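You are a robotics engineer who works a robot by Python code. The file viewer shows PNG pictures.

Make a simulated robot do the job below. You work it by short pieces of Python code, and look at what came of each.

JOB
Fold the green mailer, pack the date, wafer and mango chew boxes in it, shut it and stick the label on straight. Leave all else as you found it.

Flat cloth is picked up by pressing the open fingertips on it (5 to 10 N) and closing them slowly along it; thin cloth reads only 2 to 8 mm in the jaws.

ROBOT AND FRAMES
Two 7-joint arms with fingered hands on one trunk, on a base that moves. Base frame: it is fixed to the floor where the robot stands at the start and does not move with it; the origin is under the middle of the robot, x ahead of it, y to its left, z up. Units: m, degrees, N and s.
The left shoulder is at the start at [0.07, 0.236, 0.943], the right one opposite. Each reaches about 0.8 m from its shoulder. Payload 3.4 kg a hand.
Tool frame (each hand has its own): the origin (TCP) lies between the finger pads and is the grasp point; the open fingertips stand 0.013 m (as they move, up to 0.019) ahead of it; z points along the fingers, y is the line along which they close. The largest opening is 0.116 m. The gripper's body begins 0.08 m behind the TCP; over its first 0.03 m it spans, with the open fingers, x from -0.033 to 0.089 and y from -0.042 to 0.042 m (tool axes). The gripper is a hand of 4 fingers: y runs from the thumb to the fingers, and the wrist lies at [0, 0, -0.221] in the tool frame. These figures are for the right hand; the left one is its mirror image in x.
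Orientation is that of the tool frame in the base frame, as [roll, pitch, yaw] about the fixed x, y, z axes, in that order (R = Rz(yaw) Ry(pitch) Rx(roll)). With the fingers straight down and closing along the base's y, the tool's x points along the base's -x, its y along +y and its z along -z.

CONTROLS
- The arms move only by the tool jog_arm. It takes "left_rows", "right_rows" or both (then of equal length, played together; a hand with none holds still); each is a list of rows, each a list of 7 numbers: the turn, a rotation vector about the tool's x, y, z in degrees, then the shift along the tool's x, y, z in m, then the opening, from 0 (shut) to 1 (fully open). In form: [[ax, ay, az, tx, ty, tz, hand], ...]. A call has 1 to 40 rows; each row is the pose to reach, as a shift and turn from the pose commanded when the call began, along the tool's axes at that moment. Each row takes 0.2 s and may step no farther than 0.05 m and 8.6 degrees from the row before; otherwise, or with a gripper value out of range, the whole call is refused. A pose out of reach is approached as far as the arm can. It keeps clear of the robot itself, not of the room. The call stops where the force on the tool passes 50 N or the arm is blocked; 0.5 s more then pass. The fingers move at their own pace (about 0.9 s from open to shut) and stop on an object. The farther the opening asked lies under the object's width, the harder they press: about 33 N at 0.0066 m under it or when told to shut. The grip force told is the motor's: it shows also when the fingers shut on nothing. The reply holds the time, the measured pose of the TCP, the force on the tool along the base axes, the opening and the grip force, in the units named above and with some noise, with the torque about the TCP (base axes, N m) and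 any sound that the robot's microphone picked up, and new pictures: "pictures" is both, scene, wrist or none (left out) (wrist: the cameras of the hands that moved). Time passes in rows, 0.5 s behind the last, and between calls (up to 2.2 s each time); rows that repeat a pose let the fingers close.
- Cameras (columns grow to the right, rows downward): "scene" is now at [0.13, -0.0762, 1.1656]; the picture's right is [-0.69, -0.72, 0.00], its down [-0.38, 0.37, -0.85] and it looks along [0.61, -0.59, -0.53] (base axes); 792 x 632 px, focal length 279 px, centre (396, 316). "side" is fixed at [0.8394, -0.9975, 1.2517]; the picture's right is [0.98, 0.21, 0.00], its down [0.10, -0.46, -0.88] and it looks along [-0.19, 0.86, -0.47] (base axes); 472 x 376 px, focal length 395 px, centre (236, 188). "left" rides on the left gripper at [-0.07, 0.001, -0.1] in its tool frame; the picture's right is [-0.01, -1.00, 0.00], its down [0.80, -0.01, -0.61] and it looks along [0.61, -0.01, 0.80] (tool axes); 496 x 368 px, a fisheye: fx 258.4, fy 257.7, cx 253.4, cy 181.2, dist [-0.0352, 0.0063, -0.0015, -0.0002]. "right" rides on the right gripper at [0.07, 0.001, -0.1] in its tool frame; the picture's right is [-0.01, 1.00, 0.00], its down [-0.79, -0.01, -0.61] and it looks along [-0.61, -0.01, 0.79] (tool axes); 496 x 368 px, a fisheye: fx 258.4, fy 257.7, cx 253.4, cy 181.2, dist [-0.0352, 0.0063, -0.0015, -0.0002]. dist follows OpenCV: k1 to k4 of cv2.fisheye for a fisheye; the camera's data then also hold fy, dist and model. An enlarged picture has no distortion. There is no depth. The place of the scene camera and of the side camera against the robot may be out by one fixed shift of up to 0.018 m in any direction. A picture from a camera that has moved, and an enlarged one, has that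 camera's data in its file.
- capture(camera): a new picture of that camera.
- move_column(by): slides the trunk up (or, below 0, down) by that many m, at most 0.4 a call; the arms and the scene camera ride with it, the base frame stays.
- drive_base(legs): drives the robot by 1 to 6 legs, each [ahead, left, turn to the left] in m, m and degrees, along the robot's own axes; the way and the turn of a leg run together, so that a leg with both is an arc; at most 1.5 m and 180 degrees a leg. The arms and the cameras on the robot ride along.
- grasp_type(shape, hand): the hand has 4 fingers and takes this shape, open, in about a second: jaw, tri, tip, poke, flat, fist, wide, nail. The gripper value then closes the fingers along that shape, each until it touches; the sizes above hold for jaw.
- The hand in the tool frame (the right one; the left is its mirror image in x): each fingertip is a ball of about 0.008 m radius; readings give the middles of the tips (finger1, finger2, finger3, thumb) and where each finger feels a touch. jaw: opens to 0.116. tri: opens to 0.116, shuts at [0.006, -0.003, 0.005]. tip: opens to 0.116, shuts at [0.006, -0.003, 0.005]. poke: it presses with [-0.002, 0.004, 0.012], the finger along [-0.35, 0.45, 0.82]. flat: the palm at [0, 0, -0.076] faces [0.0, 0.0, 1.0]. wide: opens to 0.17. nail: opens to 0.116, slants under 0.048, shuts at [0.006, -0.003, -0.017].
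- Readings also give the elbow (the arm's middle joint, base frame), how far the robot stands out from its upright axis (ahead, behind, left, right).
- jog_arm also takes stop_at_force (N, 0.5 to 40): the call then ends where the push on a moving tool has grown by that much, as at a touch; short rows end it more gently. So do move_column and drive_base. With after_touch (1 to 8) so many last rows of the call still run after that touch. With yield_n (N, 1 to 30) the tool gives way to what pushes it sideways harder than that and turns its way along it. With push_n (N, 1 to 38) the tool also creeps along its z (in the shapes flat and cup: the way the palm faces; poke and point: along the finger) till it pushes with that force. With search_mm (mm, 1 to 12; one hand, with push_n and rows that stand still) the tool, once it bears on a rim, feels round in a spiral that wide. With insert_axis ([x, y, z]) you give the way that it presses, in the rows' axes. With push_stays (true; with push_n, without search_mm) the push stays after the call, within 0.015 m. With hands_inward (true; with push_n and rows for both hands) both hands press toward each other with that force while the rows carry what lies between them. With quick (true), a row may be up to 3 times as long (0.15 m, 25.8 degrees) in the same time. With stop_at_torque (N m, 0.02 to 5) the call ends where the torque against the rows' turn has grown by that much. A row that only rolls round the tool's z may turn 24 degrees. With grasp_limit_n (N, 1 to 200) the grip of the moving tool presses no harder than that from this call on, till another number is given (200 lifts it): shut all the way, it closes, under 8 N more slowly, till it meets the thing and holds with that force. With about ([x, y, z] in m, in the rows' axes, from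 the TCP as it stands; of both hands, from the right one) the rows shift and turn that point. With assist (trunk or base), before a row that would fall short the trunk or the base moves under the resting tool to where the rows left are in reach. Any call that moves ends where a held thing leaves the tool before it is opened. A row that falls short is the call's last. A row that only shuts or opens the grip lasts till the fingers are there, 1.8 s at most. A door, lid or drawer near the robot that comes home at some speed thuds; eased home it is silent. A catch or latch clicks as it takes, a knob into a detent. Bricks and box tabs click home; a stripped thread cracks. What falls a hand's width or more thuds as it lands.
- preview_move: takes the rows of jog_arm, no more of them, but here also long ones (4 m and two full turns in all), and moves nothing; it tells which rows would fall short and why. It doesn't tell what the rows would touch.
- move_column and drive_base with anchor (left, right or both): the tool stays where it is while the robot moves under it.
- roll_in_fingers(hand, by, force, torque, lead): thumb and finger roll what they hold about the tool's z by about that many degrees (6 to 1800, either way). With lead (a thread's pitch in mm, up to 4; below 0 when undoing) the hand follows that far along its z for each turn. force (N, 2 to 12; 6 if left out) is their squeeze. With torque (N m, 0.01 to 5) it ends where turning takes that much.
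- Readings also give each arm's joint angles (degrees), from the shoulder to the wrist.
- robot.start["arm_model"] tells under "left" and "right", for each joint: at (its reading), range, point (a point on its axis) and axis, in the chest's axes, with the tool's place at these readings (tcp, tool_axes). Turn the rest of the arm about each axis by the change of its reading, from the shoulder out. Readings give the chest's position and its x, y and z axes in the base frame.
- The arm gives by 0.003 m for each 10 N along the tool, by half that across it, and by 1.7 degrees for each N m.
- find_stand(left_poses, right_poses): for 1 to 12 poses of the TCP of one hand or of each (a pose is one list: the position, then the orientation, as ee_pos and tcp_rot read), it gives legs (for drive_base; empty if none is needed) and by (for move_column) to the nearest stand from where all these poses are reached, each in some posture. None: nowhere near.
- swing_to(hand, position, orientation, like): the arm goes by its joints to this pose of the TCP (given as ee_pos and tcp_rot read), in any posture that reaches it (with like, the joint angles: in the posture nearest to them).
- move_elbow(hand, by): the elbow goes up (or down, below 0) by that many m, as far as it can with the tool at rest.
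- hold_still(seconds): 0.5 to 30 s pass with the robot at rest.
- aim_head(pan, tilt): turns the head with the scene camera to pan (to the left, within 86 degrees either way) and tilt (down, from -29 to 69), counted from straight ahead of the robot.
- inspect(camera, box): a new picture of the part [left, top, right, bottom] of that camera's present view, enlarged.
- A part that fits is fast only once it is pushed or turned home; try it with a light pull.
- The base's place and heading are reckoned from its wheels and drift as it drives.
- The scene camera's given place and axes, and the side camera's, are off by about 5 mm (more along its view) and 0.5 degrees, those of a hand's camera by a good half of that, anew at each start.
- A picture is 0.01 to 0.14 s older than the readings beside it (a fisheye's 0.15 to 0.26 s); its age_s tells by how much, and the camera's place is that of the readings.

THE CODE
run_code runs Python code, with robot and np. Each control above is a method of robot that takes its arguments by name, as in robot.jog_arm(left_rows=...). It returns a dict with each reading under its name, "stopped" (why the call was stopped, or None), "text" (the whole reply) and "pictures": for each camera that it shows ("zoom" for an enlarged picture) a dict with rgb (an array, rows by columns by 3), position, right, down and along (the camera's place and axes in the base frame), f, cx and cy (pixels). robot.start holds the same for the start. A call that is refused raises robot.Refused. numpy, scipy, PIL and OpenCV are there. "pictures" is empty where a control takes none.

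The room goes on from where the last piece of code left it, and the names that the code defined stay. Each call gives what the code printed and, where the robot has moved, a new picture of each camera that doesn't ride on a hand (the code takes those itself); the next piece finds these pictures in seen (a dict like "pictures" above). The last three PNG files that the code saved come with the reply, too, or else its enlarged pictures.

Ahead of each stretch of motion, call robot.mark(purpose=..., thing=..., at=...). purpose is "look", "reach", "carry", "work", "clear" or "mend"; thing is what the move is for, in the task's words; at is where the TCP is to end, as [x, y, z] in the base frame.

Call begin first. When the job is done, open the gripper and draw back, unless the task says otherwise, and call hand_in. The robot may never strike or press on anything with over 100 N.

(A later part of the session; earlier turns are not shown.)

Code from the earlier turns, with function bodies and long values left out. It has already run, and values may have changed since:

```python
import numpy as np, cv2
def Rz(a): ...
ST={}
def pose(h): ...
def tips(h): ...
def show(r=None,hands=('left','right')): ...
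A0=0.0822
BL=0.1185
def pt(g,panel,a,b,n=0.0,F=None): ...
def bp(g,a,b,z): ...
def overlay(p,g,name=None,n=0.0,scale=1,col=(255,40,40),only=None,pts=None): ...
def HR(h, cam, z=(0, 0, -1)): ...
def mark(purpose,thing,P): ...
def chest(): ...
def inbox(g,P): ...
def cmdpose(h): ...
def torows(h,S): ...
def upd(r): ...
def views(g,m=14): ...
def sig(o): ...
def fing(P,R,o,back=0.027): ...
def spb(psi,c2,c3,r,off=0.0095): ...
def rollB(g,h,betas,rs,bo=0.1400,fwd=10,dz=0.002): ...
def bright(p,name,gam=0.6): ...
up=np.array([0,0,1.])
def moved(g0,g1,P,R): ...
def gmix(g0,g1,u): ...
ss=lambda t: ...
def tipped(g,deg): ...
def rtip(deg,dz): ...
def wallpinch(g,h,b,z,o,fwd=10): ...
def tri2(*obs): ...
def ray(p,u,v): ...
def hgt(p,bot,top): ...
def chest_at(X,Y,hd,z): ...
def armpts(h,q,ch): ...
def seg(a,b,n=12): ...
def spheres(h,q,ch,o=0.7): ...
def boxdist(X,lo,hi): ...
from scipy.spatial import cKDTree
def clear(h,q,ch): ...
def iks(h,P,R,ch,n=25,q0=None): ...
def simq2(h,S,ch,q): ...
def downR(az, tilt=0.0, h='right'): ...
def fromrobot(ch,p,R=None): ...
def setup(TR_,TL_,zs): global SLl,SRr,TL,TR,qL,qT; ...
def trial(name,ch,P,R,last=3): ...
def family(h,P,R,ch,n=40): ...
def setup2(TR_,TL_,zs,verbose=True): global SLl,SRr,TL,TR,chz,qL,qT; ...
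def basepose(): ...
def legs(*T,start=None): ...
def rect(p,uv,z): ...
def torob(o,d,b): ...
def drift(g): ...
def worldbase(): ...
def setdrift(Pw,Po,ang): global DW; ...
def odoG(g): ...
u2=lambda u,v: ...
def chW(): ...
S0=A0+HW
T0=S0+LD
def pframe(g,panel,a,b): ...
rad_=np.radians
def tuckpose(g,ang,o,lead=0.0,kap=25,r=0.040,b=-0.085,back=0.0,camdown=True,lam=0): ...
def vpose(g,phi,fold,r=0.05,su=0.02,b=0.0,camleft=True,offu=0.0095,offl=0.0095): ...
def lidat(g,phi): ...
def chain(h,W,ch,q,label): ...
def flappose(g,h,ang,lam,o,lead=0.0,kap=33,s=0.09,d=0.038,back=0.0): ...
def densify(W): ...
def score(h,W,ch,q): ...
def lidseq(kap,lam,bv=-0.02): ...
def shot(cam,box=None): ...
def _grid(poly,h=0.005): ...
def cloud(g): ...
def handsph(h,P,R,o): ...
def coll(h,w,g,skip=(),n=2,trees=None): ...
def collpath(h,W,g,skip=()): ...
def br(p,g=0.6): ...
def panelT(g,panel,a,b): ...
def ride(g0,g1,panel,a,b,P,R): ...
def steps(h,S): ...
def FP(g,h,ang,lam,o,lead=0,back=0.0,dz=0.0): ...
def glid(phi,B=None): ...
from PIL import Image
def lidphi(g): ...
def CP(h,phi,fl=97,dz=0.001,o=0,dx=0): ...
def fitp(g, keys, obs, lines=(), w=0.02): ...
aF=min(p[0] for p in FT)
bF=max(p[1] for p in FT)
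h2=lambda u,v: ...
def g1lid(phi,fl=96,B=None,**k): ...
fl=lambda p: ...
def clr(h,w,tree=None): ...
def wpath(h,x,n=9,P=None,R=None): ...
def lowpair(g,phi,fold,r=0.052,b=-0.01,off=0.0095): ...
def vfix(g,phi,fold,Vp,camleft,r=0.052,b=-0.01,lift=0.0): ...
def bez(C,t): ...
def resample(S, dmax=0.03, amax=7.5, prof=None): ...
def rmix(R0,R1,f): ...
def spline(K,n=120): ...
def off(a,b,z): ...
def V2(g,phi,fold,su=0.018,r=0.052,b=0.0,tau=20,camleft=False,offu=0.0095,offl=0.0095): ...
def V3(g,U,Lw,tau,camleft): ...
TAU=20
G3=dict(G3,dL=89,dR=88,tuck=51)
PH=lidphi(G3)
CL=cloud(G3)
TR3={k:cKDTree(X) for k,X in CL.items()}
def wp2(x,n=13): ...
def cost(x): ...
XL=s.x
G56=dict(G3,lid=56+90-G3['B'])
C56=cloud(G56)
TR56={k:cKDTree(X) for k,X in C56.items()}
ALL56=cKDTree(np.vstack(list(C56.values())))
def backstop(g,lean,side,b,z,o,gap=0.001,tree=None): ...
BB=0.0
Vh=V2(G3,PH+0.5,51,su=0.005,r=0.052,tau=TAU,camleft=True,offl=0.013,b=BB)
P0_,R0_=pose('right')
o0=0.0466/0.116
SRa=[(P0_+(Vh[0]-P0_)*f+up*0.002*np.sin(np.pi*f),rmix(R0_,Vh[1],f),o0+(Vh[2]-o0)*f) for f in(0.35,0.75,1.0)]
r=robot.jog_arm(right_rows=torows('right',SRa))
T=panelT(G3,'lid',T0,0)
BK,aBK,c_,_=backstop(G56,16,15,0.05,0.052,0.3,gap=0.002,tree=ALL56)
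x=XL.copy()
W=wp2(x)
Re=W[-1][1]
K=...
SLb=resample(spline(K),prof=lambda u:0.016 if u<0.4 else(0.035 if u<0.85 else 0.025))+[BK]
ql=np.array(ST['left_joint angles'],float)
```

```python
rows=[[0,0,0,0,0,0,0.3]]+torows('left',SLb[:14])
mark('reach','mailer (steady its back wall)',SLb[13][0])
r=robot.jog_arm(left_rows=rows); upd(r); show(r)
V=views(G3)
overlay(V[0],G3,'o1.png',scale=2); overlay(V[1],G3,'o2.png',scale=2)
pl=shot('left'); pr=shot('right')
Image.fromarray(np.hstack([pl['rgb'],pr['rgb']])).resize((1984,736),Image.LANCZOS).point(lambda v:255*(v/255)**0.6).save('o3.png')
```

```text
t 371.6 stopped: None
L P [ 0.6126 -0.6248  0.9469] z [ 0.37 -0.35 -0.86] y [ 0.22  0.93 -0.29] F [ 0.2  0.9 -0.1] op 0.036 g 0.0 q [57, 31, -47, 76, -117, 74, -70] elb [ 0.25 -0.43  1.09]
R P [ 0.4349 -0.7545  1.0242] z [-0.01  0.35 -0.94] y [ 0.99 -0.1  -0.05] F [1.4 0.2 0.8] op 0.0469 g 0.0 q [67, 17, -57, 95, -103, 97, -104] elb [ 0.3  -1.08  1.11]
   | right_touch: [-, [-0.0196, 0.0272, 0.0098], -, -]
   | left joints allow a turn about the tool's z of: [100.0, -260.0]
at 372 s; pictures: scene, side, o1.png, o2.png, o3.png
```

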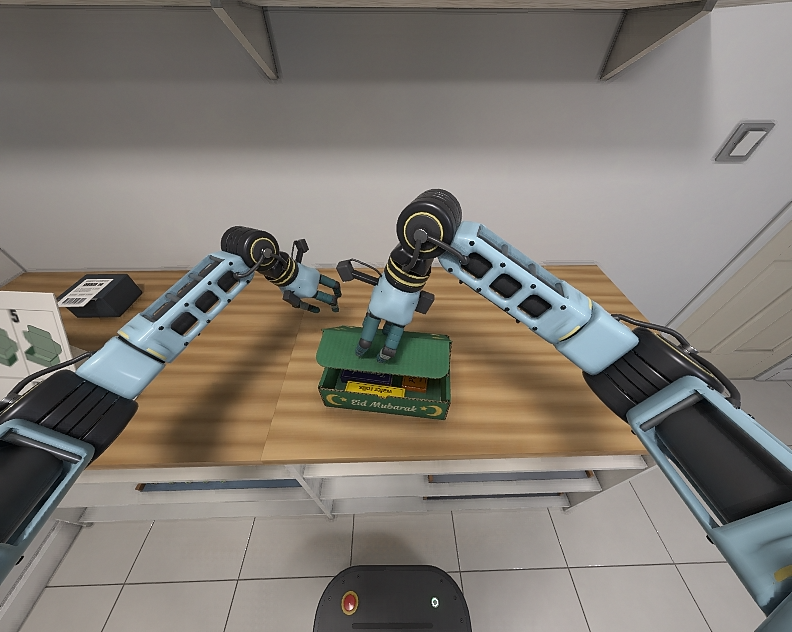

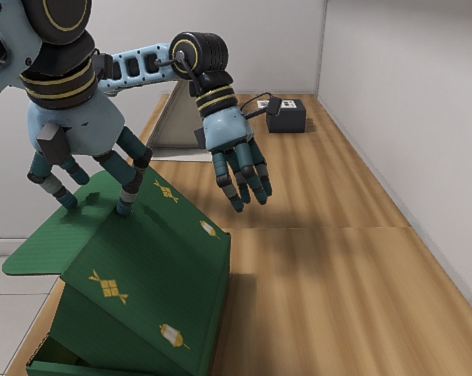

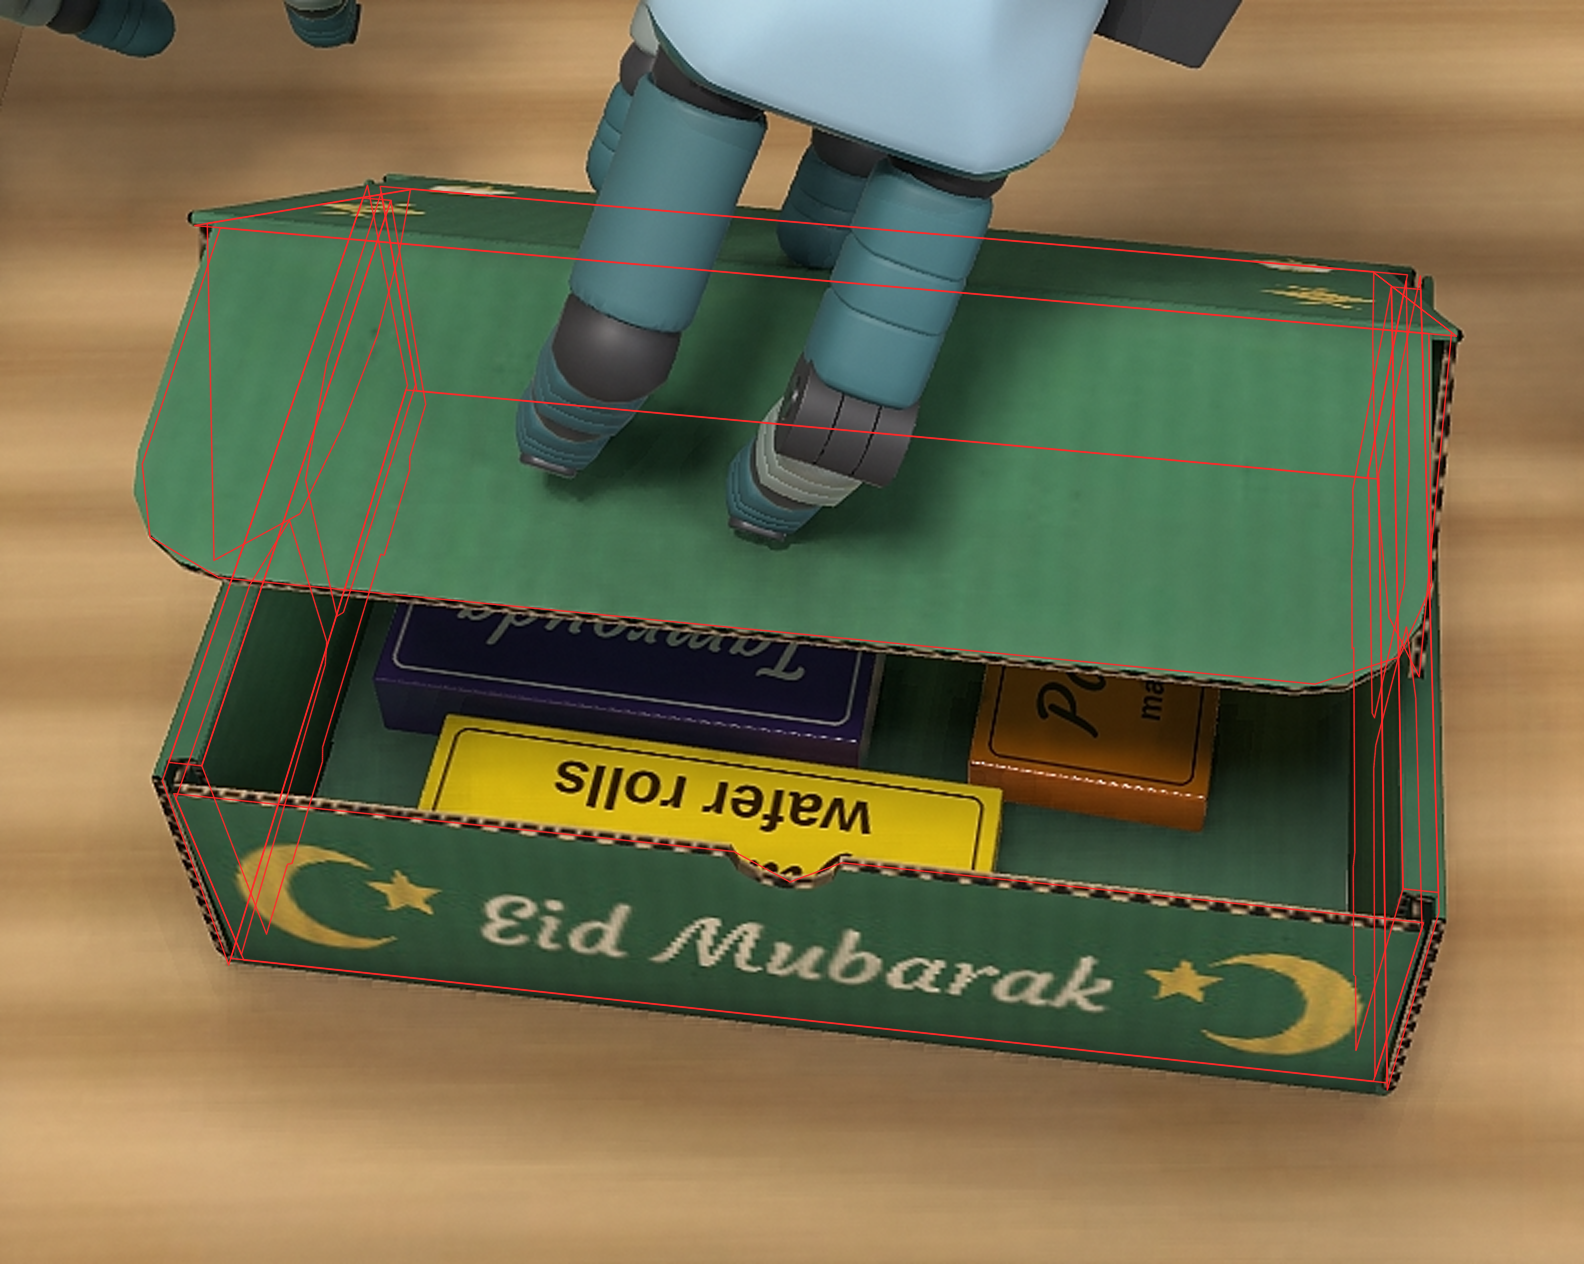

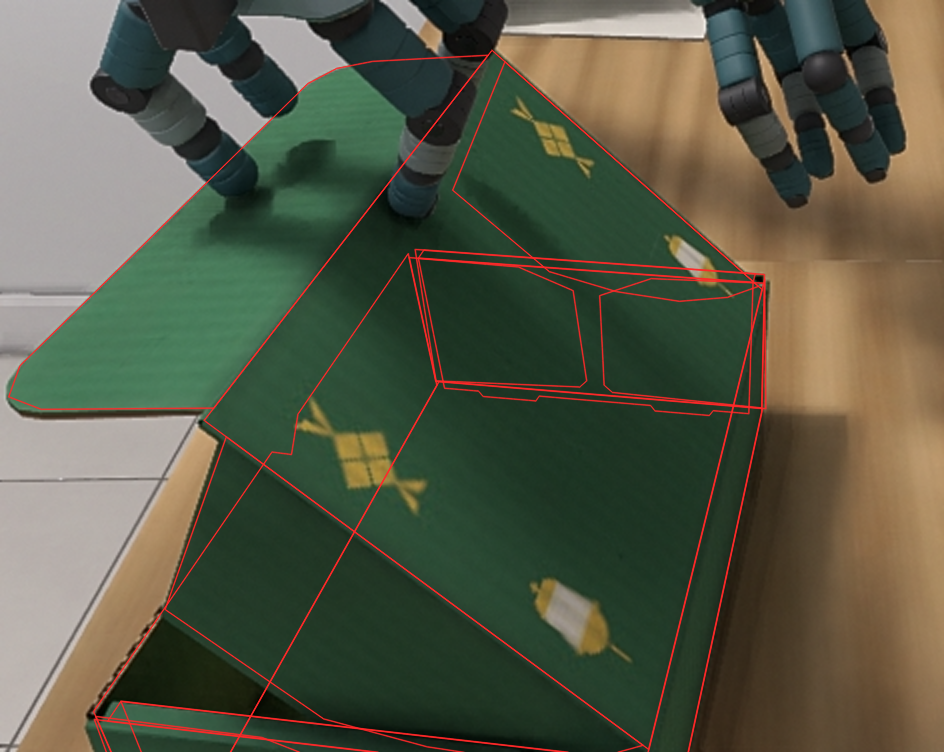

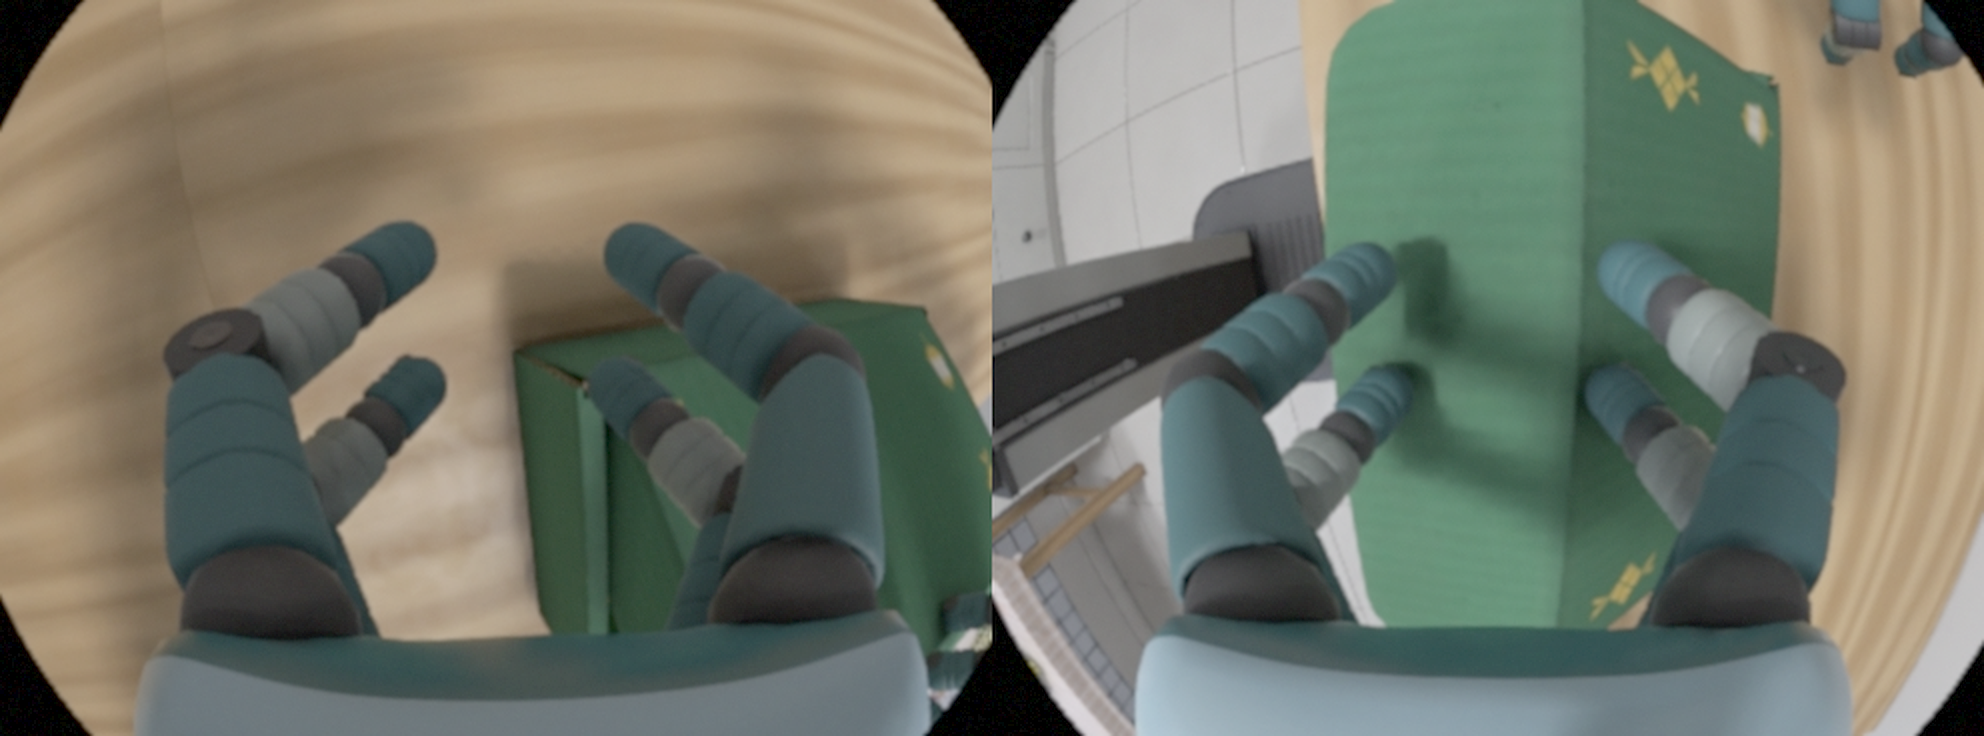

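```python
seqA=[(47,51,0.008,0.013),(49,52,0.011,0.0115),(51,54,0.014,0.010),(52.5,57,0.017,0.0095),(54,61,0.02,0.0095),(55,66,0.023,0.0095)]
seqB=[(55.5,74,0.026,0.0095),(56,82,0.029,0.0095),(56.5,89,0.032,0.0095),(57,95,0.034,0.0095),(58,100,0.035,0.0095),(59,103,0.035,0.0095)]
seqC=[(62,103,0.035,0.0095),(65,102,0.035,0.0095),(68,99,0.035,0.0095)]
mk=lambda g,seq:[V2(g,p,f,su=su,r=0.052,tau=TAU,camleft=True,offl=ol,b=BB) for p,f,su,ol in seq]
SRb=mk(G3,seqA+seqB+seqC); q0=np.array(ST['right_joint angles'],float)
for (p,f,su,ol),w,(q,e,a) in zip(seqA+seqB+seqC,SRb,simq2('right',SRb,chest(),q0)):
    gg=dict(G3,lid=p+90-G3['B'],tuck=f)
    print(p,f,w[0].round(3),w[1][:,2].round(2),round(w[2],2),np.round(q).astype(int).tolist(),round(e,3),'tip',inbox(G3,pt(gg,'tuck',0.3935,0))[0].round(4)[[0,2]],coll('right',w,gg,(('lid','tip'),('tuck','tip')),2))
print(inbox(G3,pt(G3,'F',aF,0.05,0.0015)),steps('right',SRb))
SLc=SLb[14:]+[BK]*6
print(robot.preview_move(left_rows=torows('left',SLc),right_rows=torows('right',SRb[:12]))['text'][:200])
```

```text
47 51 [ 0.432 -0.754  1.022] [-0.02  0.35 -0.94] 0.42 [67, 17, -57, 95, -103, 97, -105] 0.0 tip [-0.1047  0.1779] [(0.014, 'lid', 'link'), (0.014, 'tuck', 'link')]
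49 52 [ 0.429 -0.754  1.015] [ 0.02  0.34 -0.94] 0.44 [66, 18, -58, 98, -105, 95, -104] 0.0 tip [-0.1078  0.17  ] [(0.013, 'lid', 'link'), (0.014, 'tuck', 'link')]
51 54 [ 0.427 -0.753  1.008] [ 0.07  0.34 -0.94] 0.46 [65, 20, -60, 101, -108, 94, -103] 0.0 tip [-0.1103  0.1608] [(0.013, 'lid', 'link'), (0.014, 'tuck', 'link')]
52.5 57 [ 0.425 -0.753  1.001] [ 0.11  0.33 -0.94] 0.47 [64, 21, -61, 104, -111, 93, -102] 0.0 tip [-0.1112  0.152 ] [(0.013, 'lid', 'link'), (0.014, 'tuck', 'link')]
54 61 [ 0.424 -0.753  0.995] [ 0.15  0.33 -0.93] 0.49 [63, 21, -62, 106, -114, 91, -101] 0.0 tip [-0.1111  0.1423] [(0.013, 'lid', 'link'), (0.014, 'tuck', 'link')]
55 66 [ 0.424 -0.753  0.989] [ 0.2   0.32 -0.92] 0.5 [63, 22, -63, 108, -117, 90, -100] 0.0 tip [-0.1092  0.1333] [(0.012, 'lid', 'link'), (0.014, 'tuck', 'link')]
55.5 74 [ 0.425 -0.753  0.984] [ 0.27  0.32 -0.91] 0.51 [62, 23, -65, 111, -122, 88, -99] 0.0 tip [-0.1038  0.1234] [(0.012, 'lid', 'link'), (0.014, 'tuck', 'link')]
56 82 [ 0.427 -0.753  0.978] [ 0.33  0.31 -0.89] 0.5 [62, 24, -67, 114, -127, 87, -98] 0.0 tip [-0.0971  0.1145] [(0.011, 'lid', 'link'), (0.014, 'tuck', 'link')]
56.5 89 [ 0.429 -0.753  0.974] [ 0.38  0.3  -0.87] 0.5 [61, 25, -69, 115, -131, 86, -98] 0.0 tip [-0.0905  0.1075] [(0.011, 'lid', 'link'), (0.014, 'tuck', 'link')]
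57 95 [ 0.431 -0.754  0.97 ] [ 0.43  0.3  -0.85] 0.49 [61, 25, -70, 117, -135, 85, -97] 0.0 tip [-0.0843  0.102 ] [(0.011, 'lid', 'link'), (0.013, 'tuck', 'link')]
58 100 [ 0.431 -0.754  0.966] [ 0.48  0.29 -0.83] 0.47 [60, 26, -72, 118, -140, 84, -96] 0.0 tip [-0.0789  0.0965] [(0.011, 'lid', 'link'), (0.013, 'tuck', 'link')]
59 103 [ 0.431 -0.754  0.963] [ 0.52  0.29 -0.8 ] 0.46 [60, 26, -74, 120, -144, 83, -95] 0.0 tip [-0.0756  0.0924] [(0.01, 'lid', 'link'), (0.013, 'tuck', 'link')]
62 103 [ 0.428 -0.753  0.955] [ 0.56  0.28 -0.78] 0.46 [59, 27, -77, 121, -149, 83, -93] 0.0 tip [-0.0761  0.084 ] [(0.01, 'lid', 'link'), (0.013, 'tuck', 'link')]
65 102 [ 0.425 -0.753  0.948] [ 0.6   0.28 -0.75] 0.47 [58, 27, -79, 122, -154, 82, -92] 0.0 tip [-0.0774  0.0759] [(0.01, 'lid', 'link'), (0.013, 'F', 'tip')]
68 99 [ 0.422 -0.753  0.941] [ 0.61  0.28 -0.74] 0.48 [57, 27, -80, 122, -157, 82, -91] 0.0 tip [-0.0808  0.0681] [(0.006, 'F', 'tip'), (0.011, 'lid', 'link')]
[[-0.0846  0.05    0.0785]] (np.float64(4.3), np.float64(0.008))
every row is in reach
left fingertips at the last pose, as now bent (base frame): [[0.79, -0.545, 0.867], [0.754, -0.55, 0.857], [0.757, -0.6, 0.87], [0.793, -0.595, 0.88]]
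right fingertips at the las
at 372 s; pictures: scene, side
```

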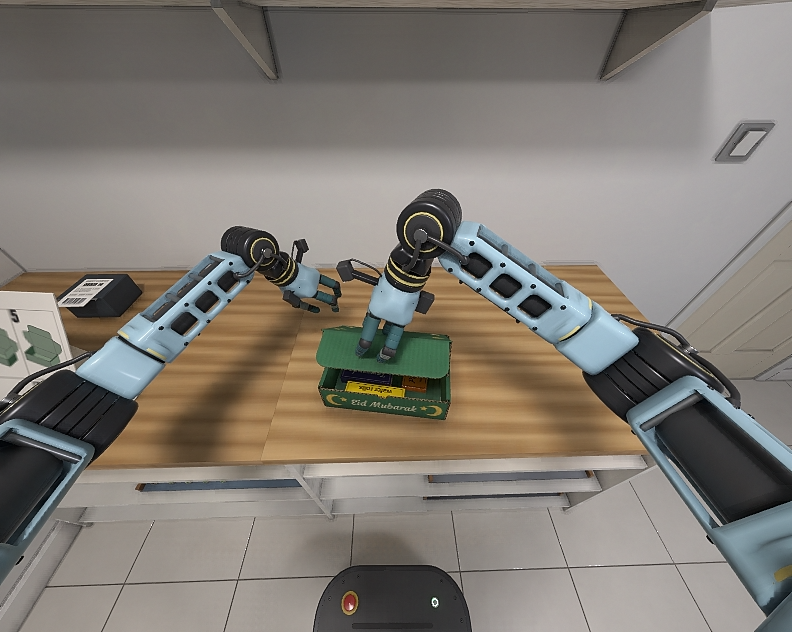

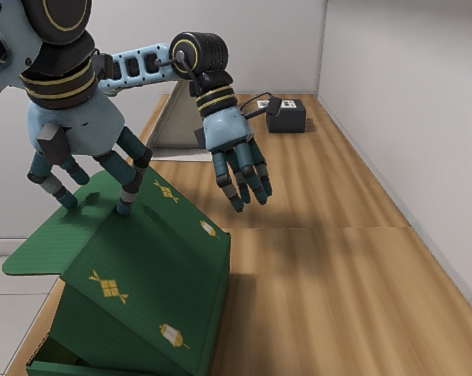

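```python
from scipy.optimize import brentq
def V4(g,p,f,o,r=0.052,ol=0.0095,ou=0.0095):
    fn=lambda su:V2(g,p,f,su=su,r=r,tau=TAU,camleft=True,offl=ol,offu=ou,b=BB)
    su=brentq(lambda su:fn(su)[2]-o,-0.005,0.09); w=fn(su); return (w[0],w[1],o),su
oH=Vh[2]
seq=[(47,51,oH,0.013),(49,52,oH+0.03,0.0115),(51,54,oH+0.03,0.010),(52.5,57,oH+0.06,0.0095),(54,61,oH+0.06,0.0095),(55,66,oH+0.06,0.0095)]+[(p,f,oH+0.06,0.0095) for p,f in((55.5,74),(56,82),(56.5,89),(57,95),(58,100),(59,103))]
res=[V4(G3,p,f,o,ol=ol) for p,f,o,ol in seq]; SRb=[w for w,_ in res]; print(round(oH,3),[round(su,3) for _,su in res],steps('right',SRb))
mark('work','mailer lid and tuck flap (fold the flap in)',SRb[-1][0])
r=robot.jog_arm(left_rows=torows('left',SLc),right_rows=torows('right',SRb)); upd(r); show(r)
g=dict(G3,lid=59+90-G3['B'],tuck=103); V=views(g)
overlay(V[0],g,'o1.png',scale=2,only=['lid','tuck','F','B']); overlay(V[1],g,'o2.png',scale=2,only=['lid','tuck','F','B'])
pl=shot('left'); pr=shot('right')
Image.fromarray(np.hstack([pl['rgb'],pr['rgb']])).resize((1984,736),Image.LANCZOS).point(lambda v:255*(v/255)**0.6).save('o3.png')
print(SRb[-1][0],BK[0])
```

```text
0.404 [0.005, 0.01, 0.01, 0.015, 0.016, 0.016, 0.018, 0.021, 0.024, 0.028, 0.033, 0.035] (np.float64(5.4), np.float64(0.008))
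t 375.3 stopped: None
L P [ 0.613  -0.7392  0.8724] z [ 0.24 -0.28 -0.93] y [ 0.17  0.95 -0.25] F [ 0.3 -0.2 -0.6] op 0.0345 g 0.0 q [62, 9, -57, 52, -122, 71, -66] elb [ 0.29 -0.53  1.09]
R P [ 0.4296 -0.7546  0.9633] z [ 0.52  0.29 -0.81] y [ 0.85 -0.09  0.52] F [-2.7 -1.1  3.1] op 0.054 g 0.0 q [61, 26, -74, 120, -143, 84, -94] elb [ 0.28 -1.11  1.08]
   | right_touch: [-, [-0.0196, 0.0288, 0.0078], [-0.0204, -0.0315, 0.01], -]
   | left joints allow a turn about the tool's z of: [110.0, -250.0]
   | right joints allow a turn about the tool's z of: [290.0, -160.0]
[ 0.4313 -0.7537  0.9625] [ 0.6127 -0.7392  0.8728]
at 375 s; pictures: scene, side, o1.png, o2.png, o3.png
```

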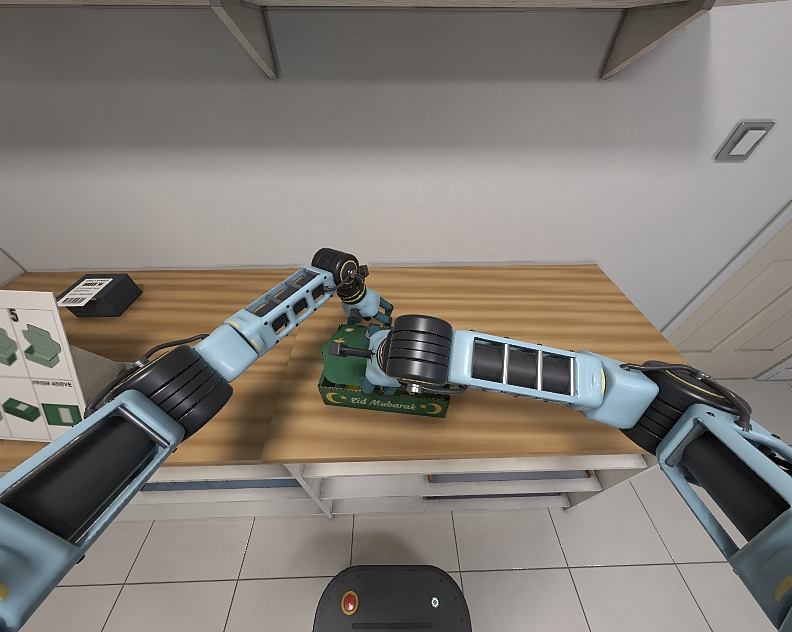

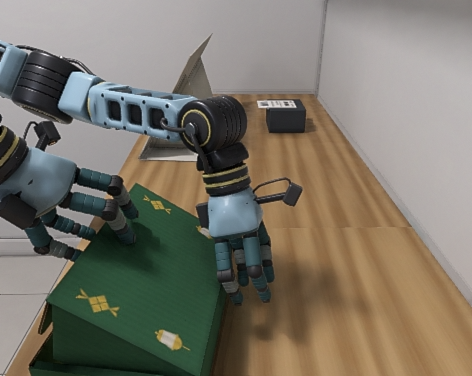

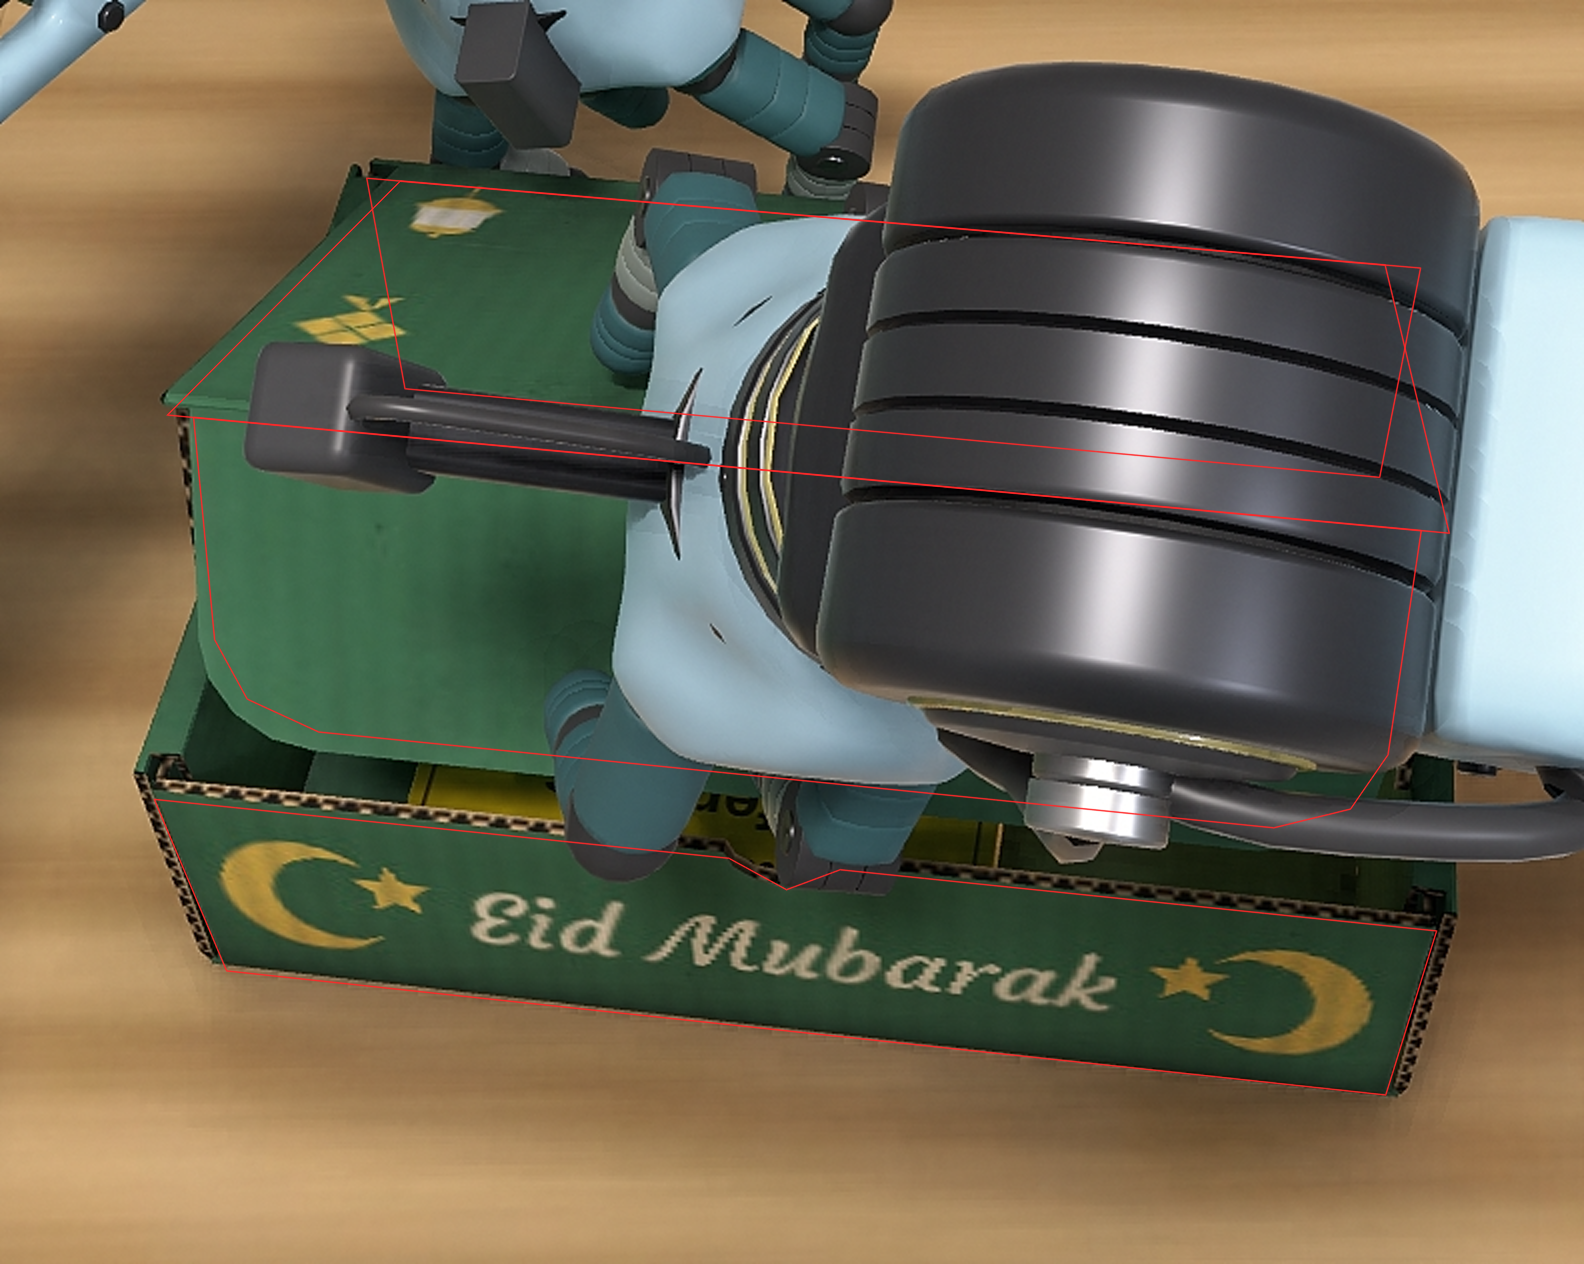

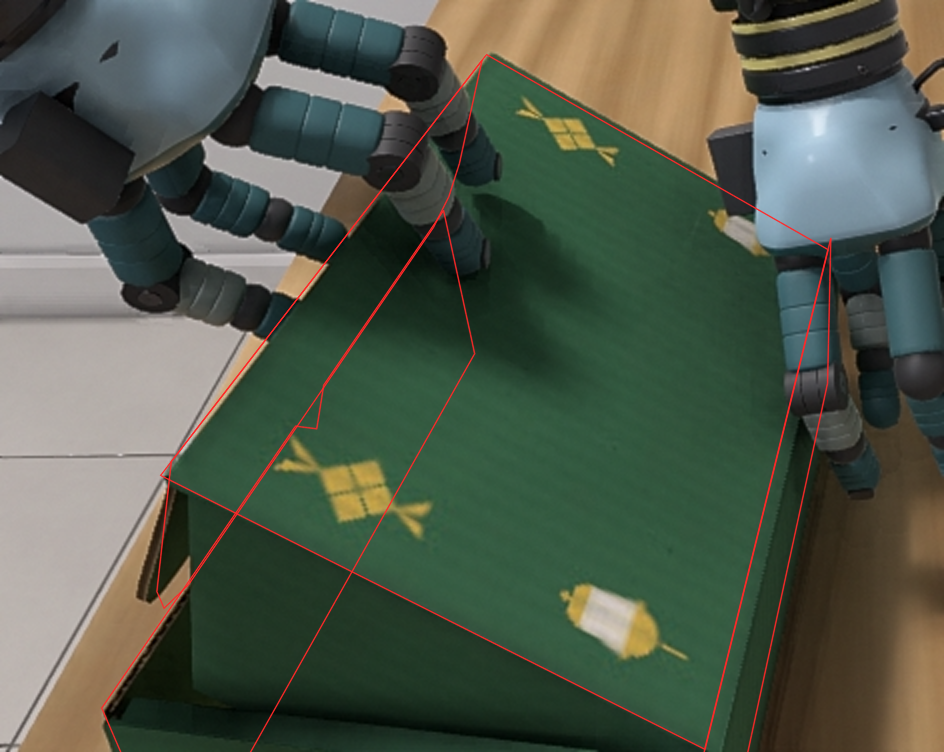

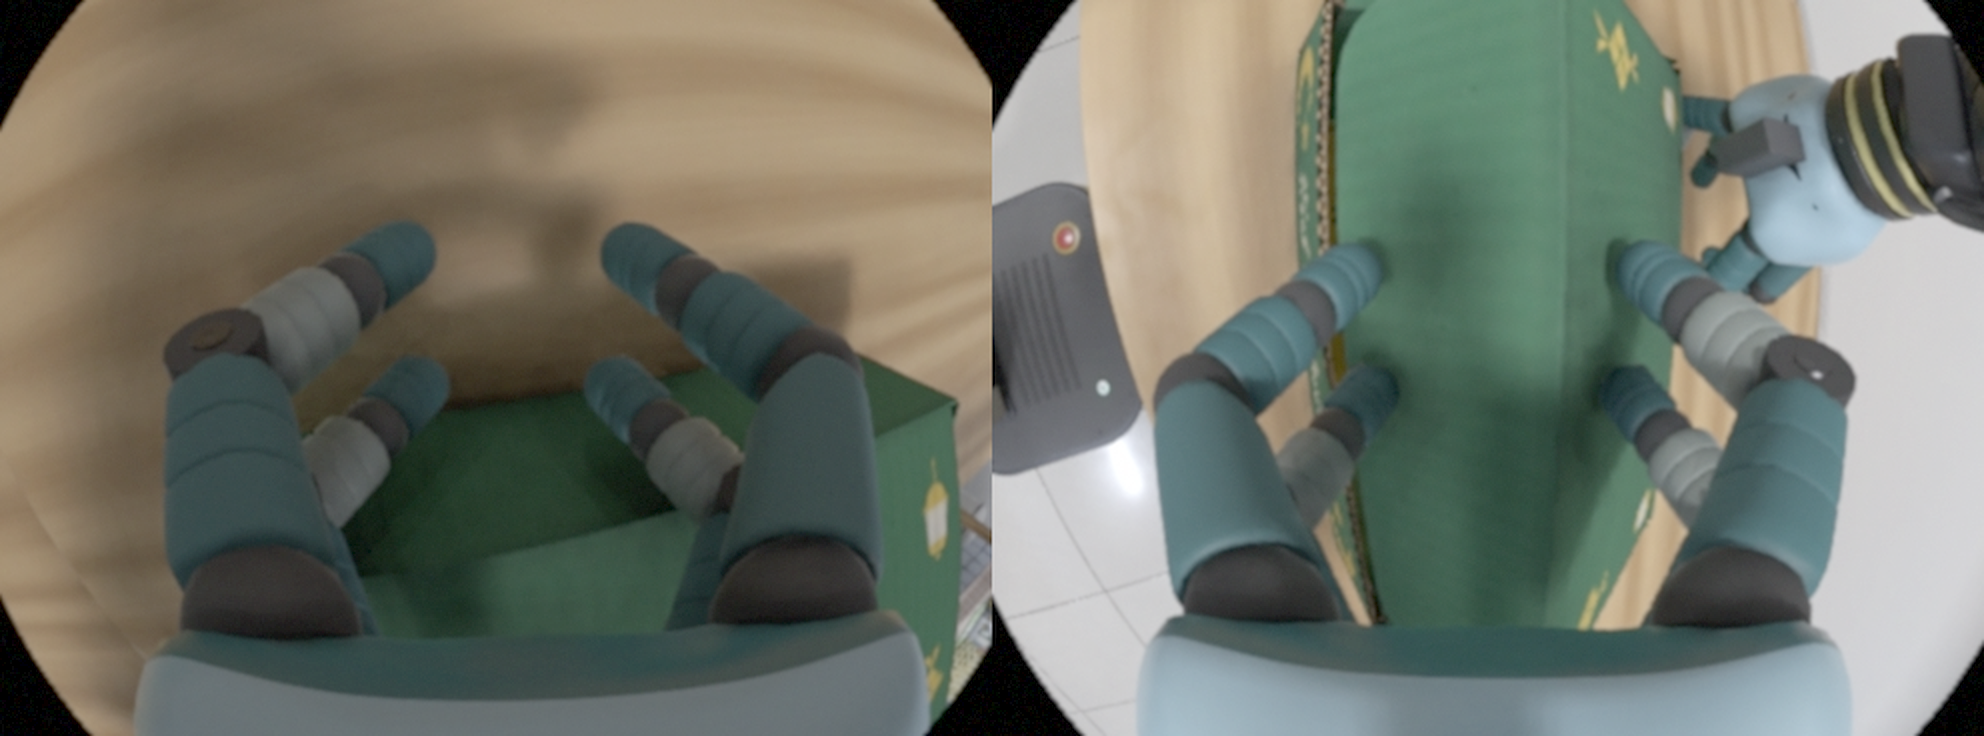

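```python
obs=[(V[0],'lid',T0,BL,0,h2(165,403)),(V[0],'F',aF,bF,0,h2(153,786)),(V[0],'F',aF,-bF,0,h2(1440,921)),
     (V[1],'lid',T0,-BL,0,h2(171,479)),(V[1],'lid',T0,BL,0,h2(490,57)),(V[1],'F',aF,-bF,0,h2(108,714)),(V[1],'tuck',0.387,-0.108,0,h2(145,598))]
ln=[(V[0],'tuck',0.3935,-0.0015,h2(340,750)),(V[0],'tuck',0.3935,-0.0015,h2(540,768)),(V[0],'lid',S0,-0.0015,h2(400,163)),(V[0],'lid',S0,-0.0015,h2(620,180)),
    (V[0],'F',-A0,-0.0015,h2(300,973)),(V[0],'F',-A0,-0.0015,h2(1300,1088))]
G4=fitp(g,['x','y','yaw','B','lid','tuck','F'],obs,ln)
print('tip outer',inbox(G4,pt(G4,'tuck',0.3935,0,-0.0015)).round(4),'front inner top',inbox(G4,pt(G4,'F',aF,0.05,0.0015)).round(4))
for k in('lid','tuck'):
    T=panelT(G4,k,T0,0); print(k,[(np.linalg.inv(T)@np.r_[t,1])[:3].round(4) for t in tips('right')[1:3]])
print(coll('left',(*pose('left'),0.3),G4,(),3))
pz=shot('right',[110,0,290,330]); overlay(pz,G4,'o1.png',scale=2,only=['tuck','F'])
ps=shot('side',[10,280,110,376]); overlay(ps,G4,'o2.png',scale=2,only=['tuck','F','lid'])
```

```text
{'x': 0.4846, 'y': -0.776, 'yaw': -6.0786, 'B': 87.4871, 'lid': 61.6068, 'tuck': 96.2343, 'F': 87.5996} phi 59.1 res [ 1.6 -0.2  1.2  0.2 -0.6 -0.3 -0.4 -0.5  1.2 -0.8 -0.2 -1.8  0.4  0.8  0.4  0.8  0.3  0.7  0.7 -0.8]
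tip outer [[-0.0836 -0.      0.0958]] front inner top [[-0.084   0.05    0.0785]]
lid [array([-0.0306, -0.0002, -0.0087]), array([ 0.0021, -0.0007,  0.0535])]
tuck [array([-0.0053, -0.0002,  0.0314]), array([ 0.053 , -0.0007, -0.0079])]
[(-0.001, 'B', 'prox'), (-0.001, 'lid', 'prox'), (0.004, 'dL', 'prox')]
at 375 s; pictures: o1.png, o2.png
```

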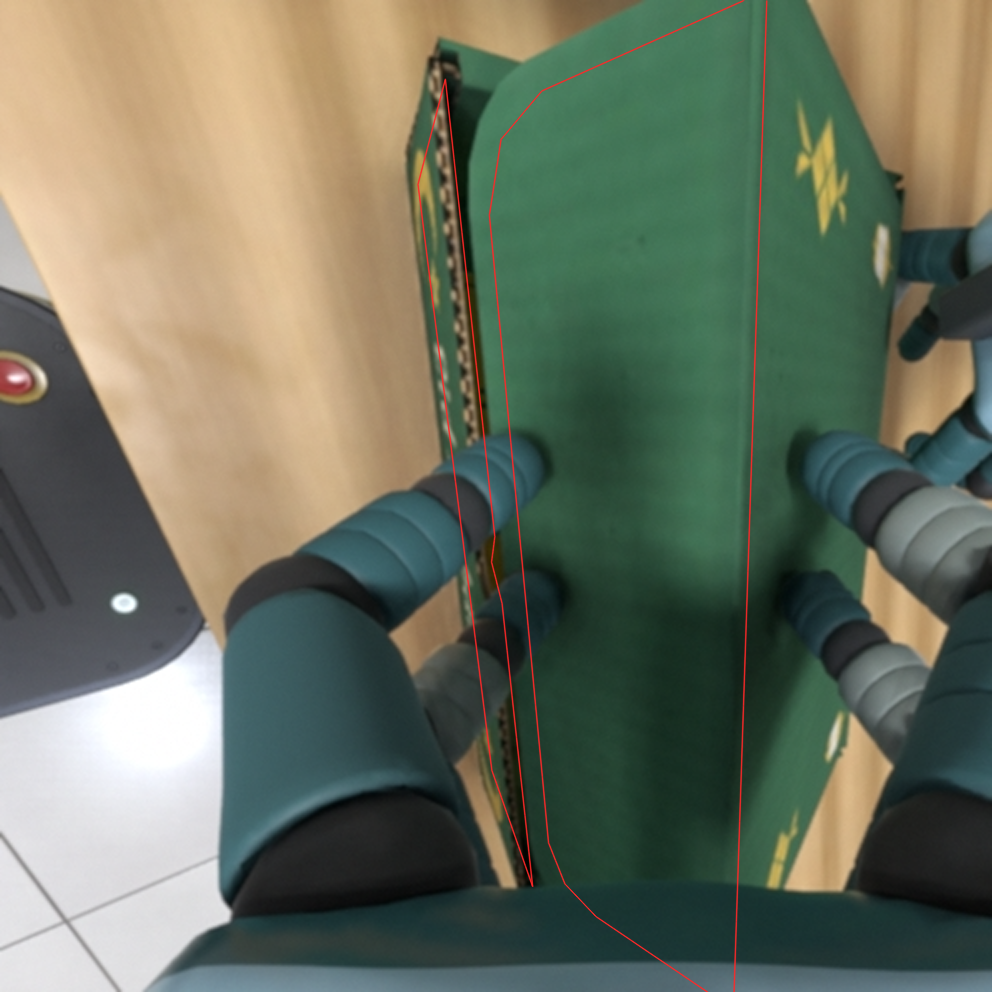

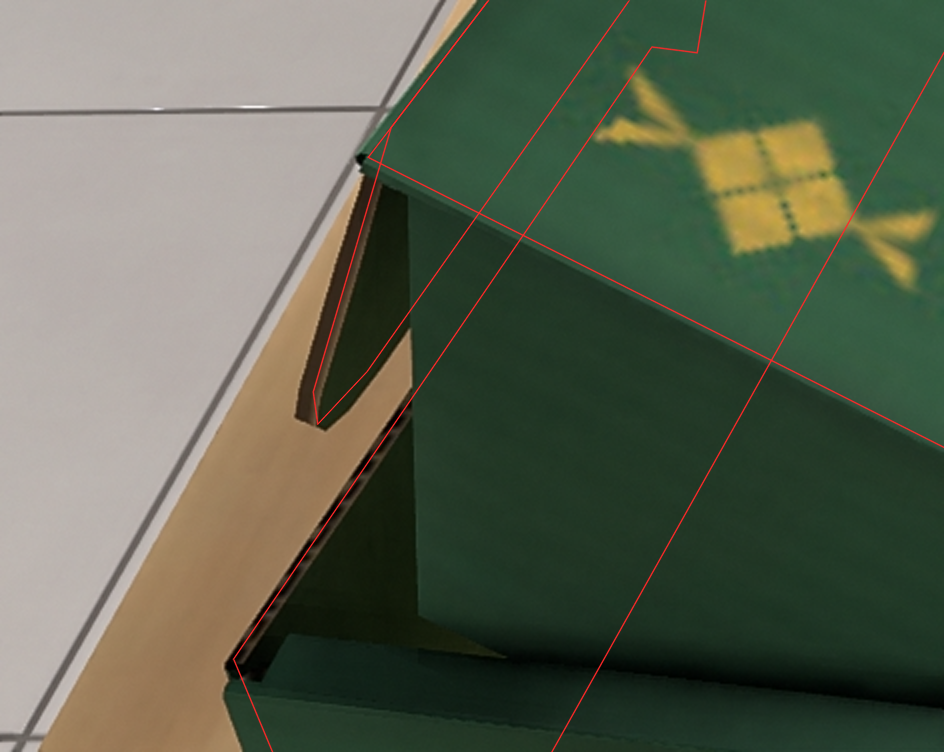

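```python
oV=oH+0.06
def relV(g,p0,f0,seq,o=None):
    o=oV if o is None else o
    w0,_=V4(g,p0,f0,o,r=0.053,ol=0.008,ou=0.0087); Pc,Rc=cmdpose('right'); out=[]
    for p,f in seq:
        w,su=V4(g,p,f,o,r=0.053,ol=0.008,ou=0.0087); D=w[1]@w0[1].T; out.append((w[0]+D@(Pc-w0[0]),D@Rc,o))
        gg=dict(g,lid=p+90-g['B'],tuck=f); print(p,f,round(su,3),'tip',inbox(g,pt(gg,'tuck',0.3935,0,-0.0015))[0].round(4)[[0,2]],coll('right',out[-1],gg,(('lid','tip'),('tuck','tip')),1))
    return out
SRc=relV(G4,59.1,96.2,[(59.7,100),(61,103),(63,104),(65,103.5),(67,102)])
mark('work','tuck flap (in behind the front wall)',SRc[-1][0])
r=robot.jog_arm(right_rows=torows('right',SRc)); upd(r); show(r)
g=dict(G4,lid=67+90-G4['B'],tuck=101); V=views(g)
overlay(V[0],g,'o1.png',scale=2,only=['lid','tuck','F','B'])
ps=shot('side',[10,280,110,376]); overlay(ps,g,'o2.png',scale=2,only=['tuck','F','lid'])
pz=shot('right',[110,0,290,330]); Image.fromarray(pz['rgb']).resize((992,992)).save('o3.png')
```

```text
59.7 100 0.034 tip [-0.0794  0.0921] [(0.008, 'lid', 'link')]
61 103 0.037 tip [-0.0761  0.0872] [(0.008, 'lid', 'link')]
63 104 0.038 tip [-0.0751  0.0812] [(0.008, 'lid', 'link')]
65 103.5 0.038 tip [-0.0757  0.0757] [(0.008, 'lid', 'link')]
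67 102 0.036 tip [-0.0774  0.0705] [(0.007, 'F', 'tip')]
t 376.8 stopped: None
L P [ 0.6135 -0.7388  0.872 ] z [ 0.24 -0.28 -0.93] y [ 0.17  0.95 -0.25] F [0.6 1.3 1.5] op 0.0352 g 0.1 q [62, 9, -57, 51, -122, 71, -66] elb [ 0.29 -0.53  1.08]
R P [ 0.4278 -0.7545  0.9423] z [ 0.62  0.27 -0.74] y [ 0.78 -0.08  0.62] F [-1.6  0.5  2.3] op 0.0539 g 0.0 q [58, 27, -81, 122, -156, 82, -90] elb [ 0.27 -1.12  1.07]
   | left_touch: [-, [0.0266, 0.0428, -0.0471], [0.0265, -0.0413, -0.0261], -]
   | right_touch: [-, [-0.0194, 0.0302, 0.0078], [-0.0197, -0.0316, 0.0094], -]
   | right joints allow a turn about the tool's z of: [270.0, -160.0]
at 377 s; pictures: scene, side, o1.png, o2.png, o3.png
```

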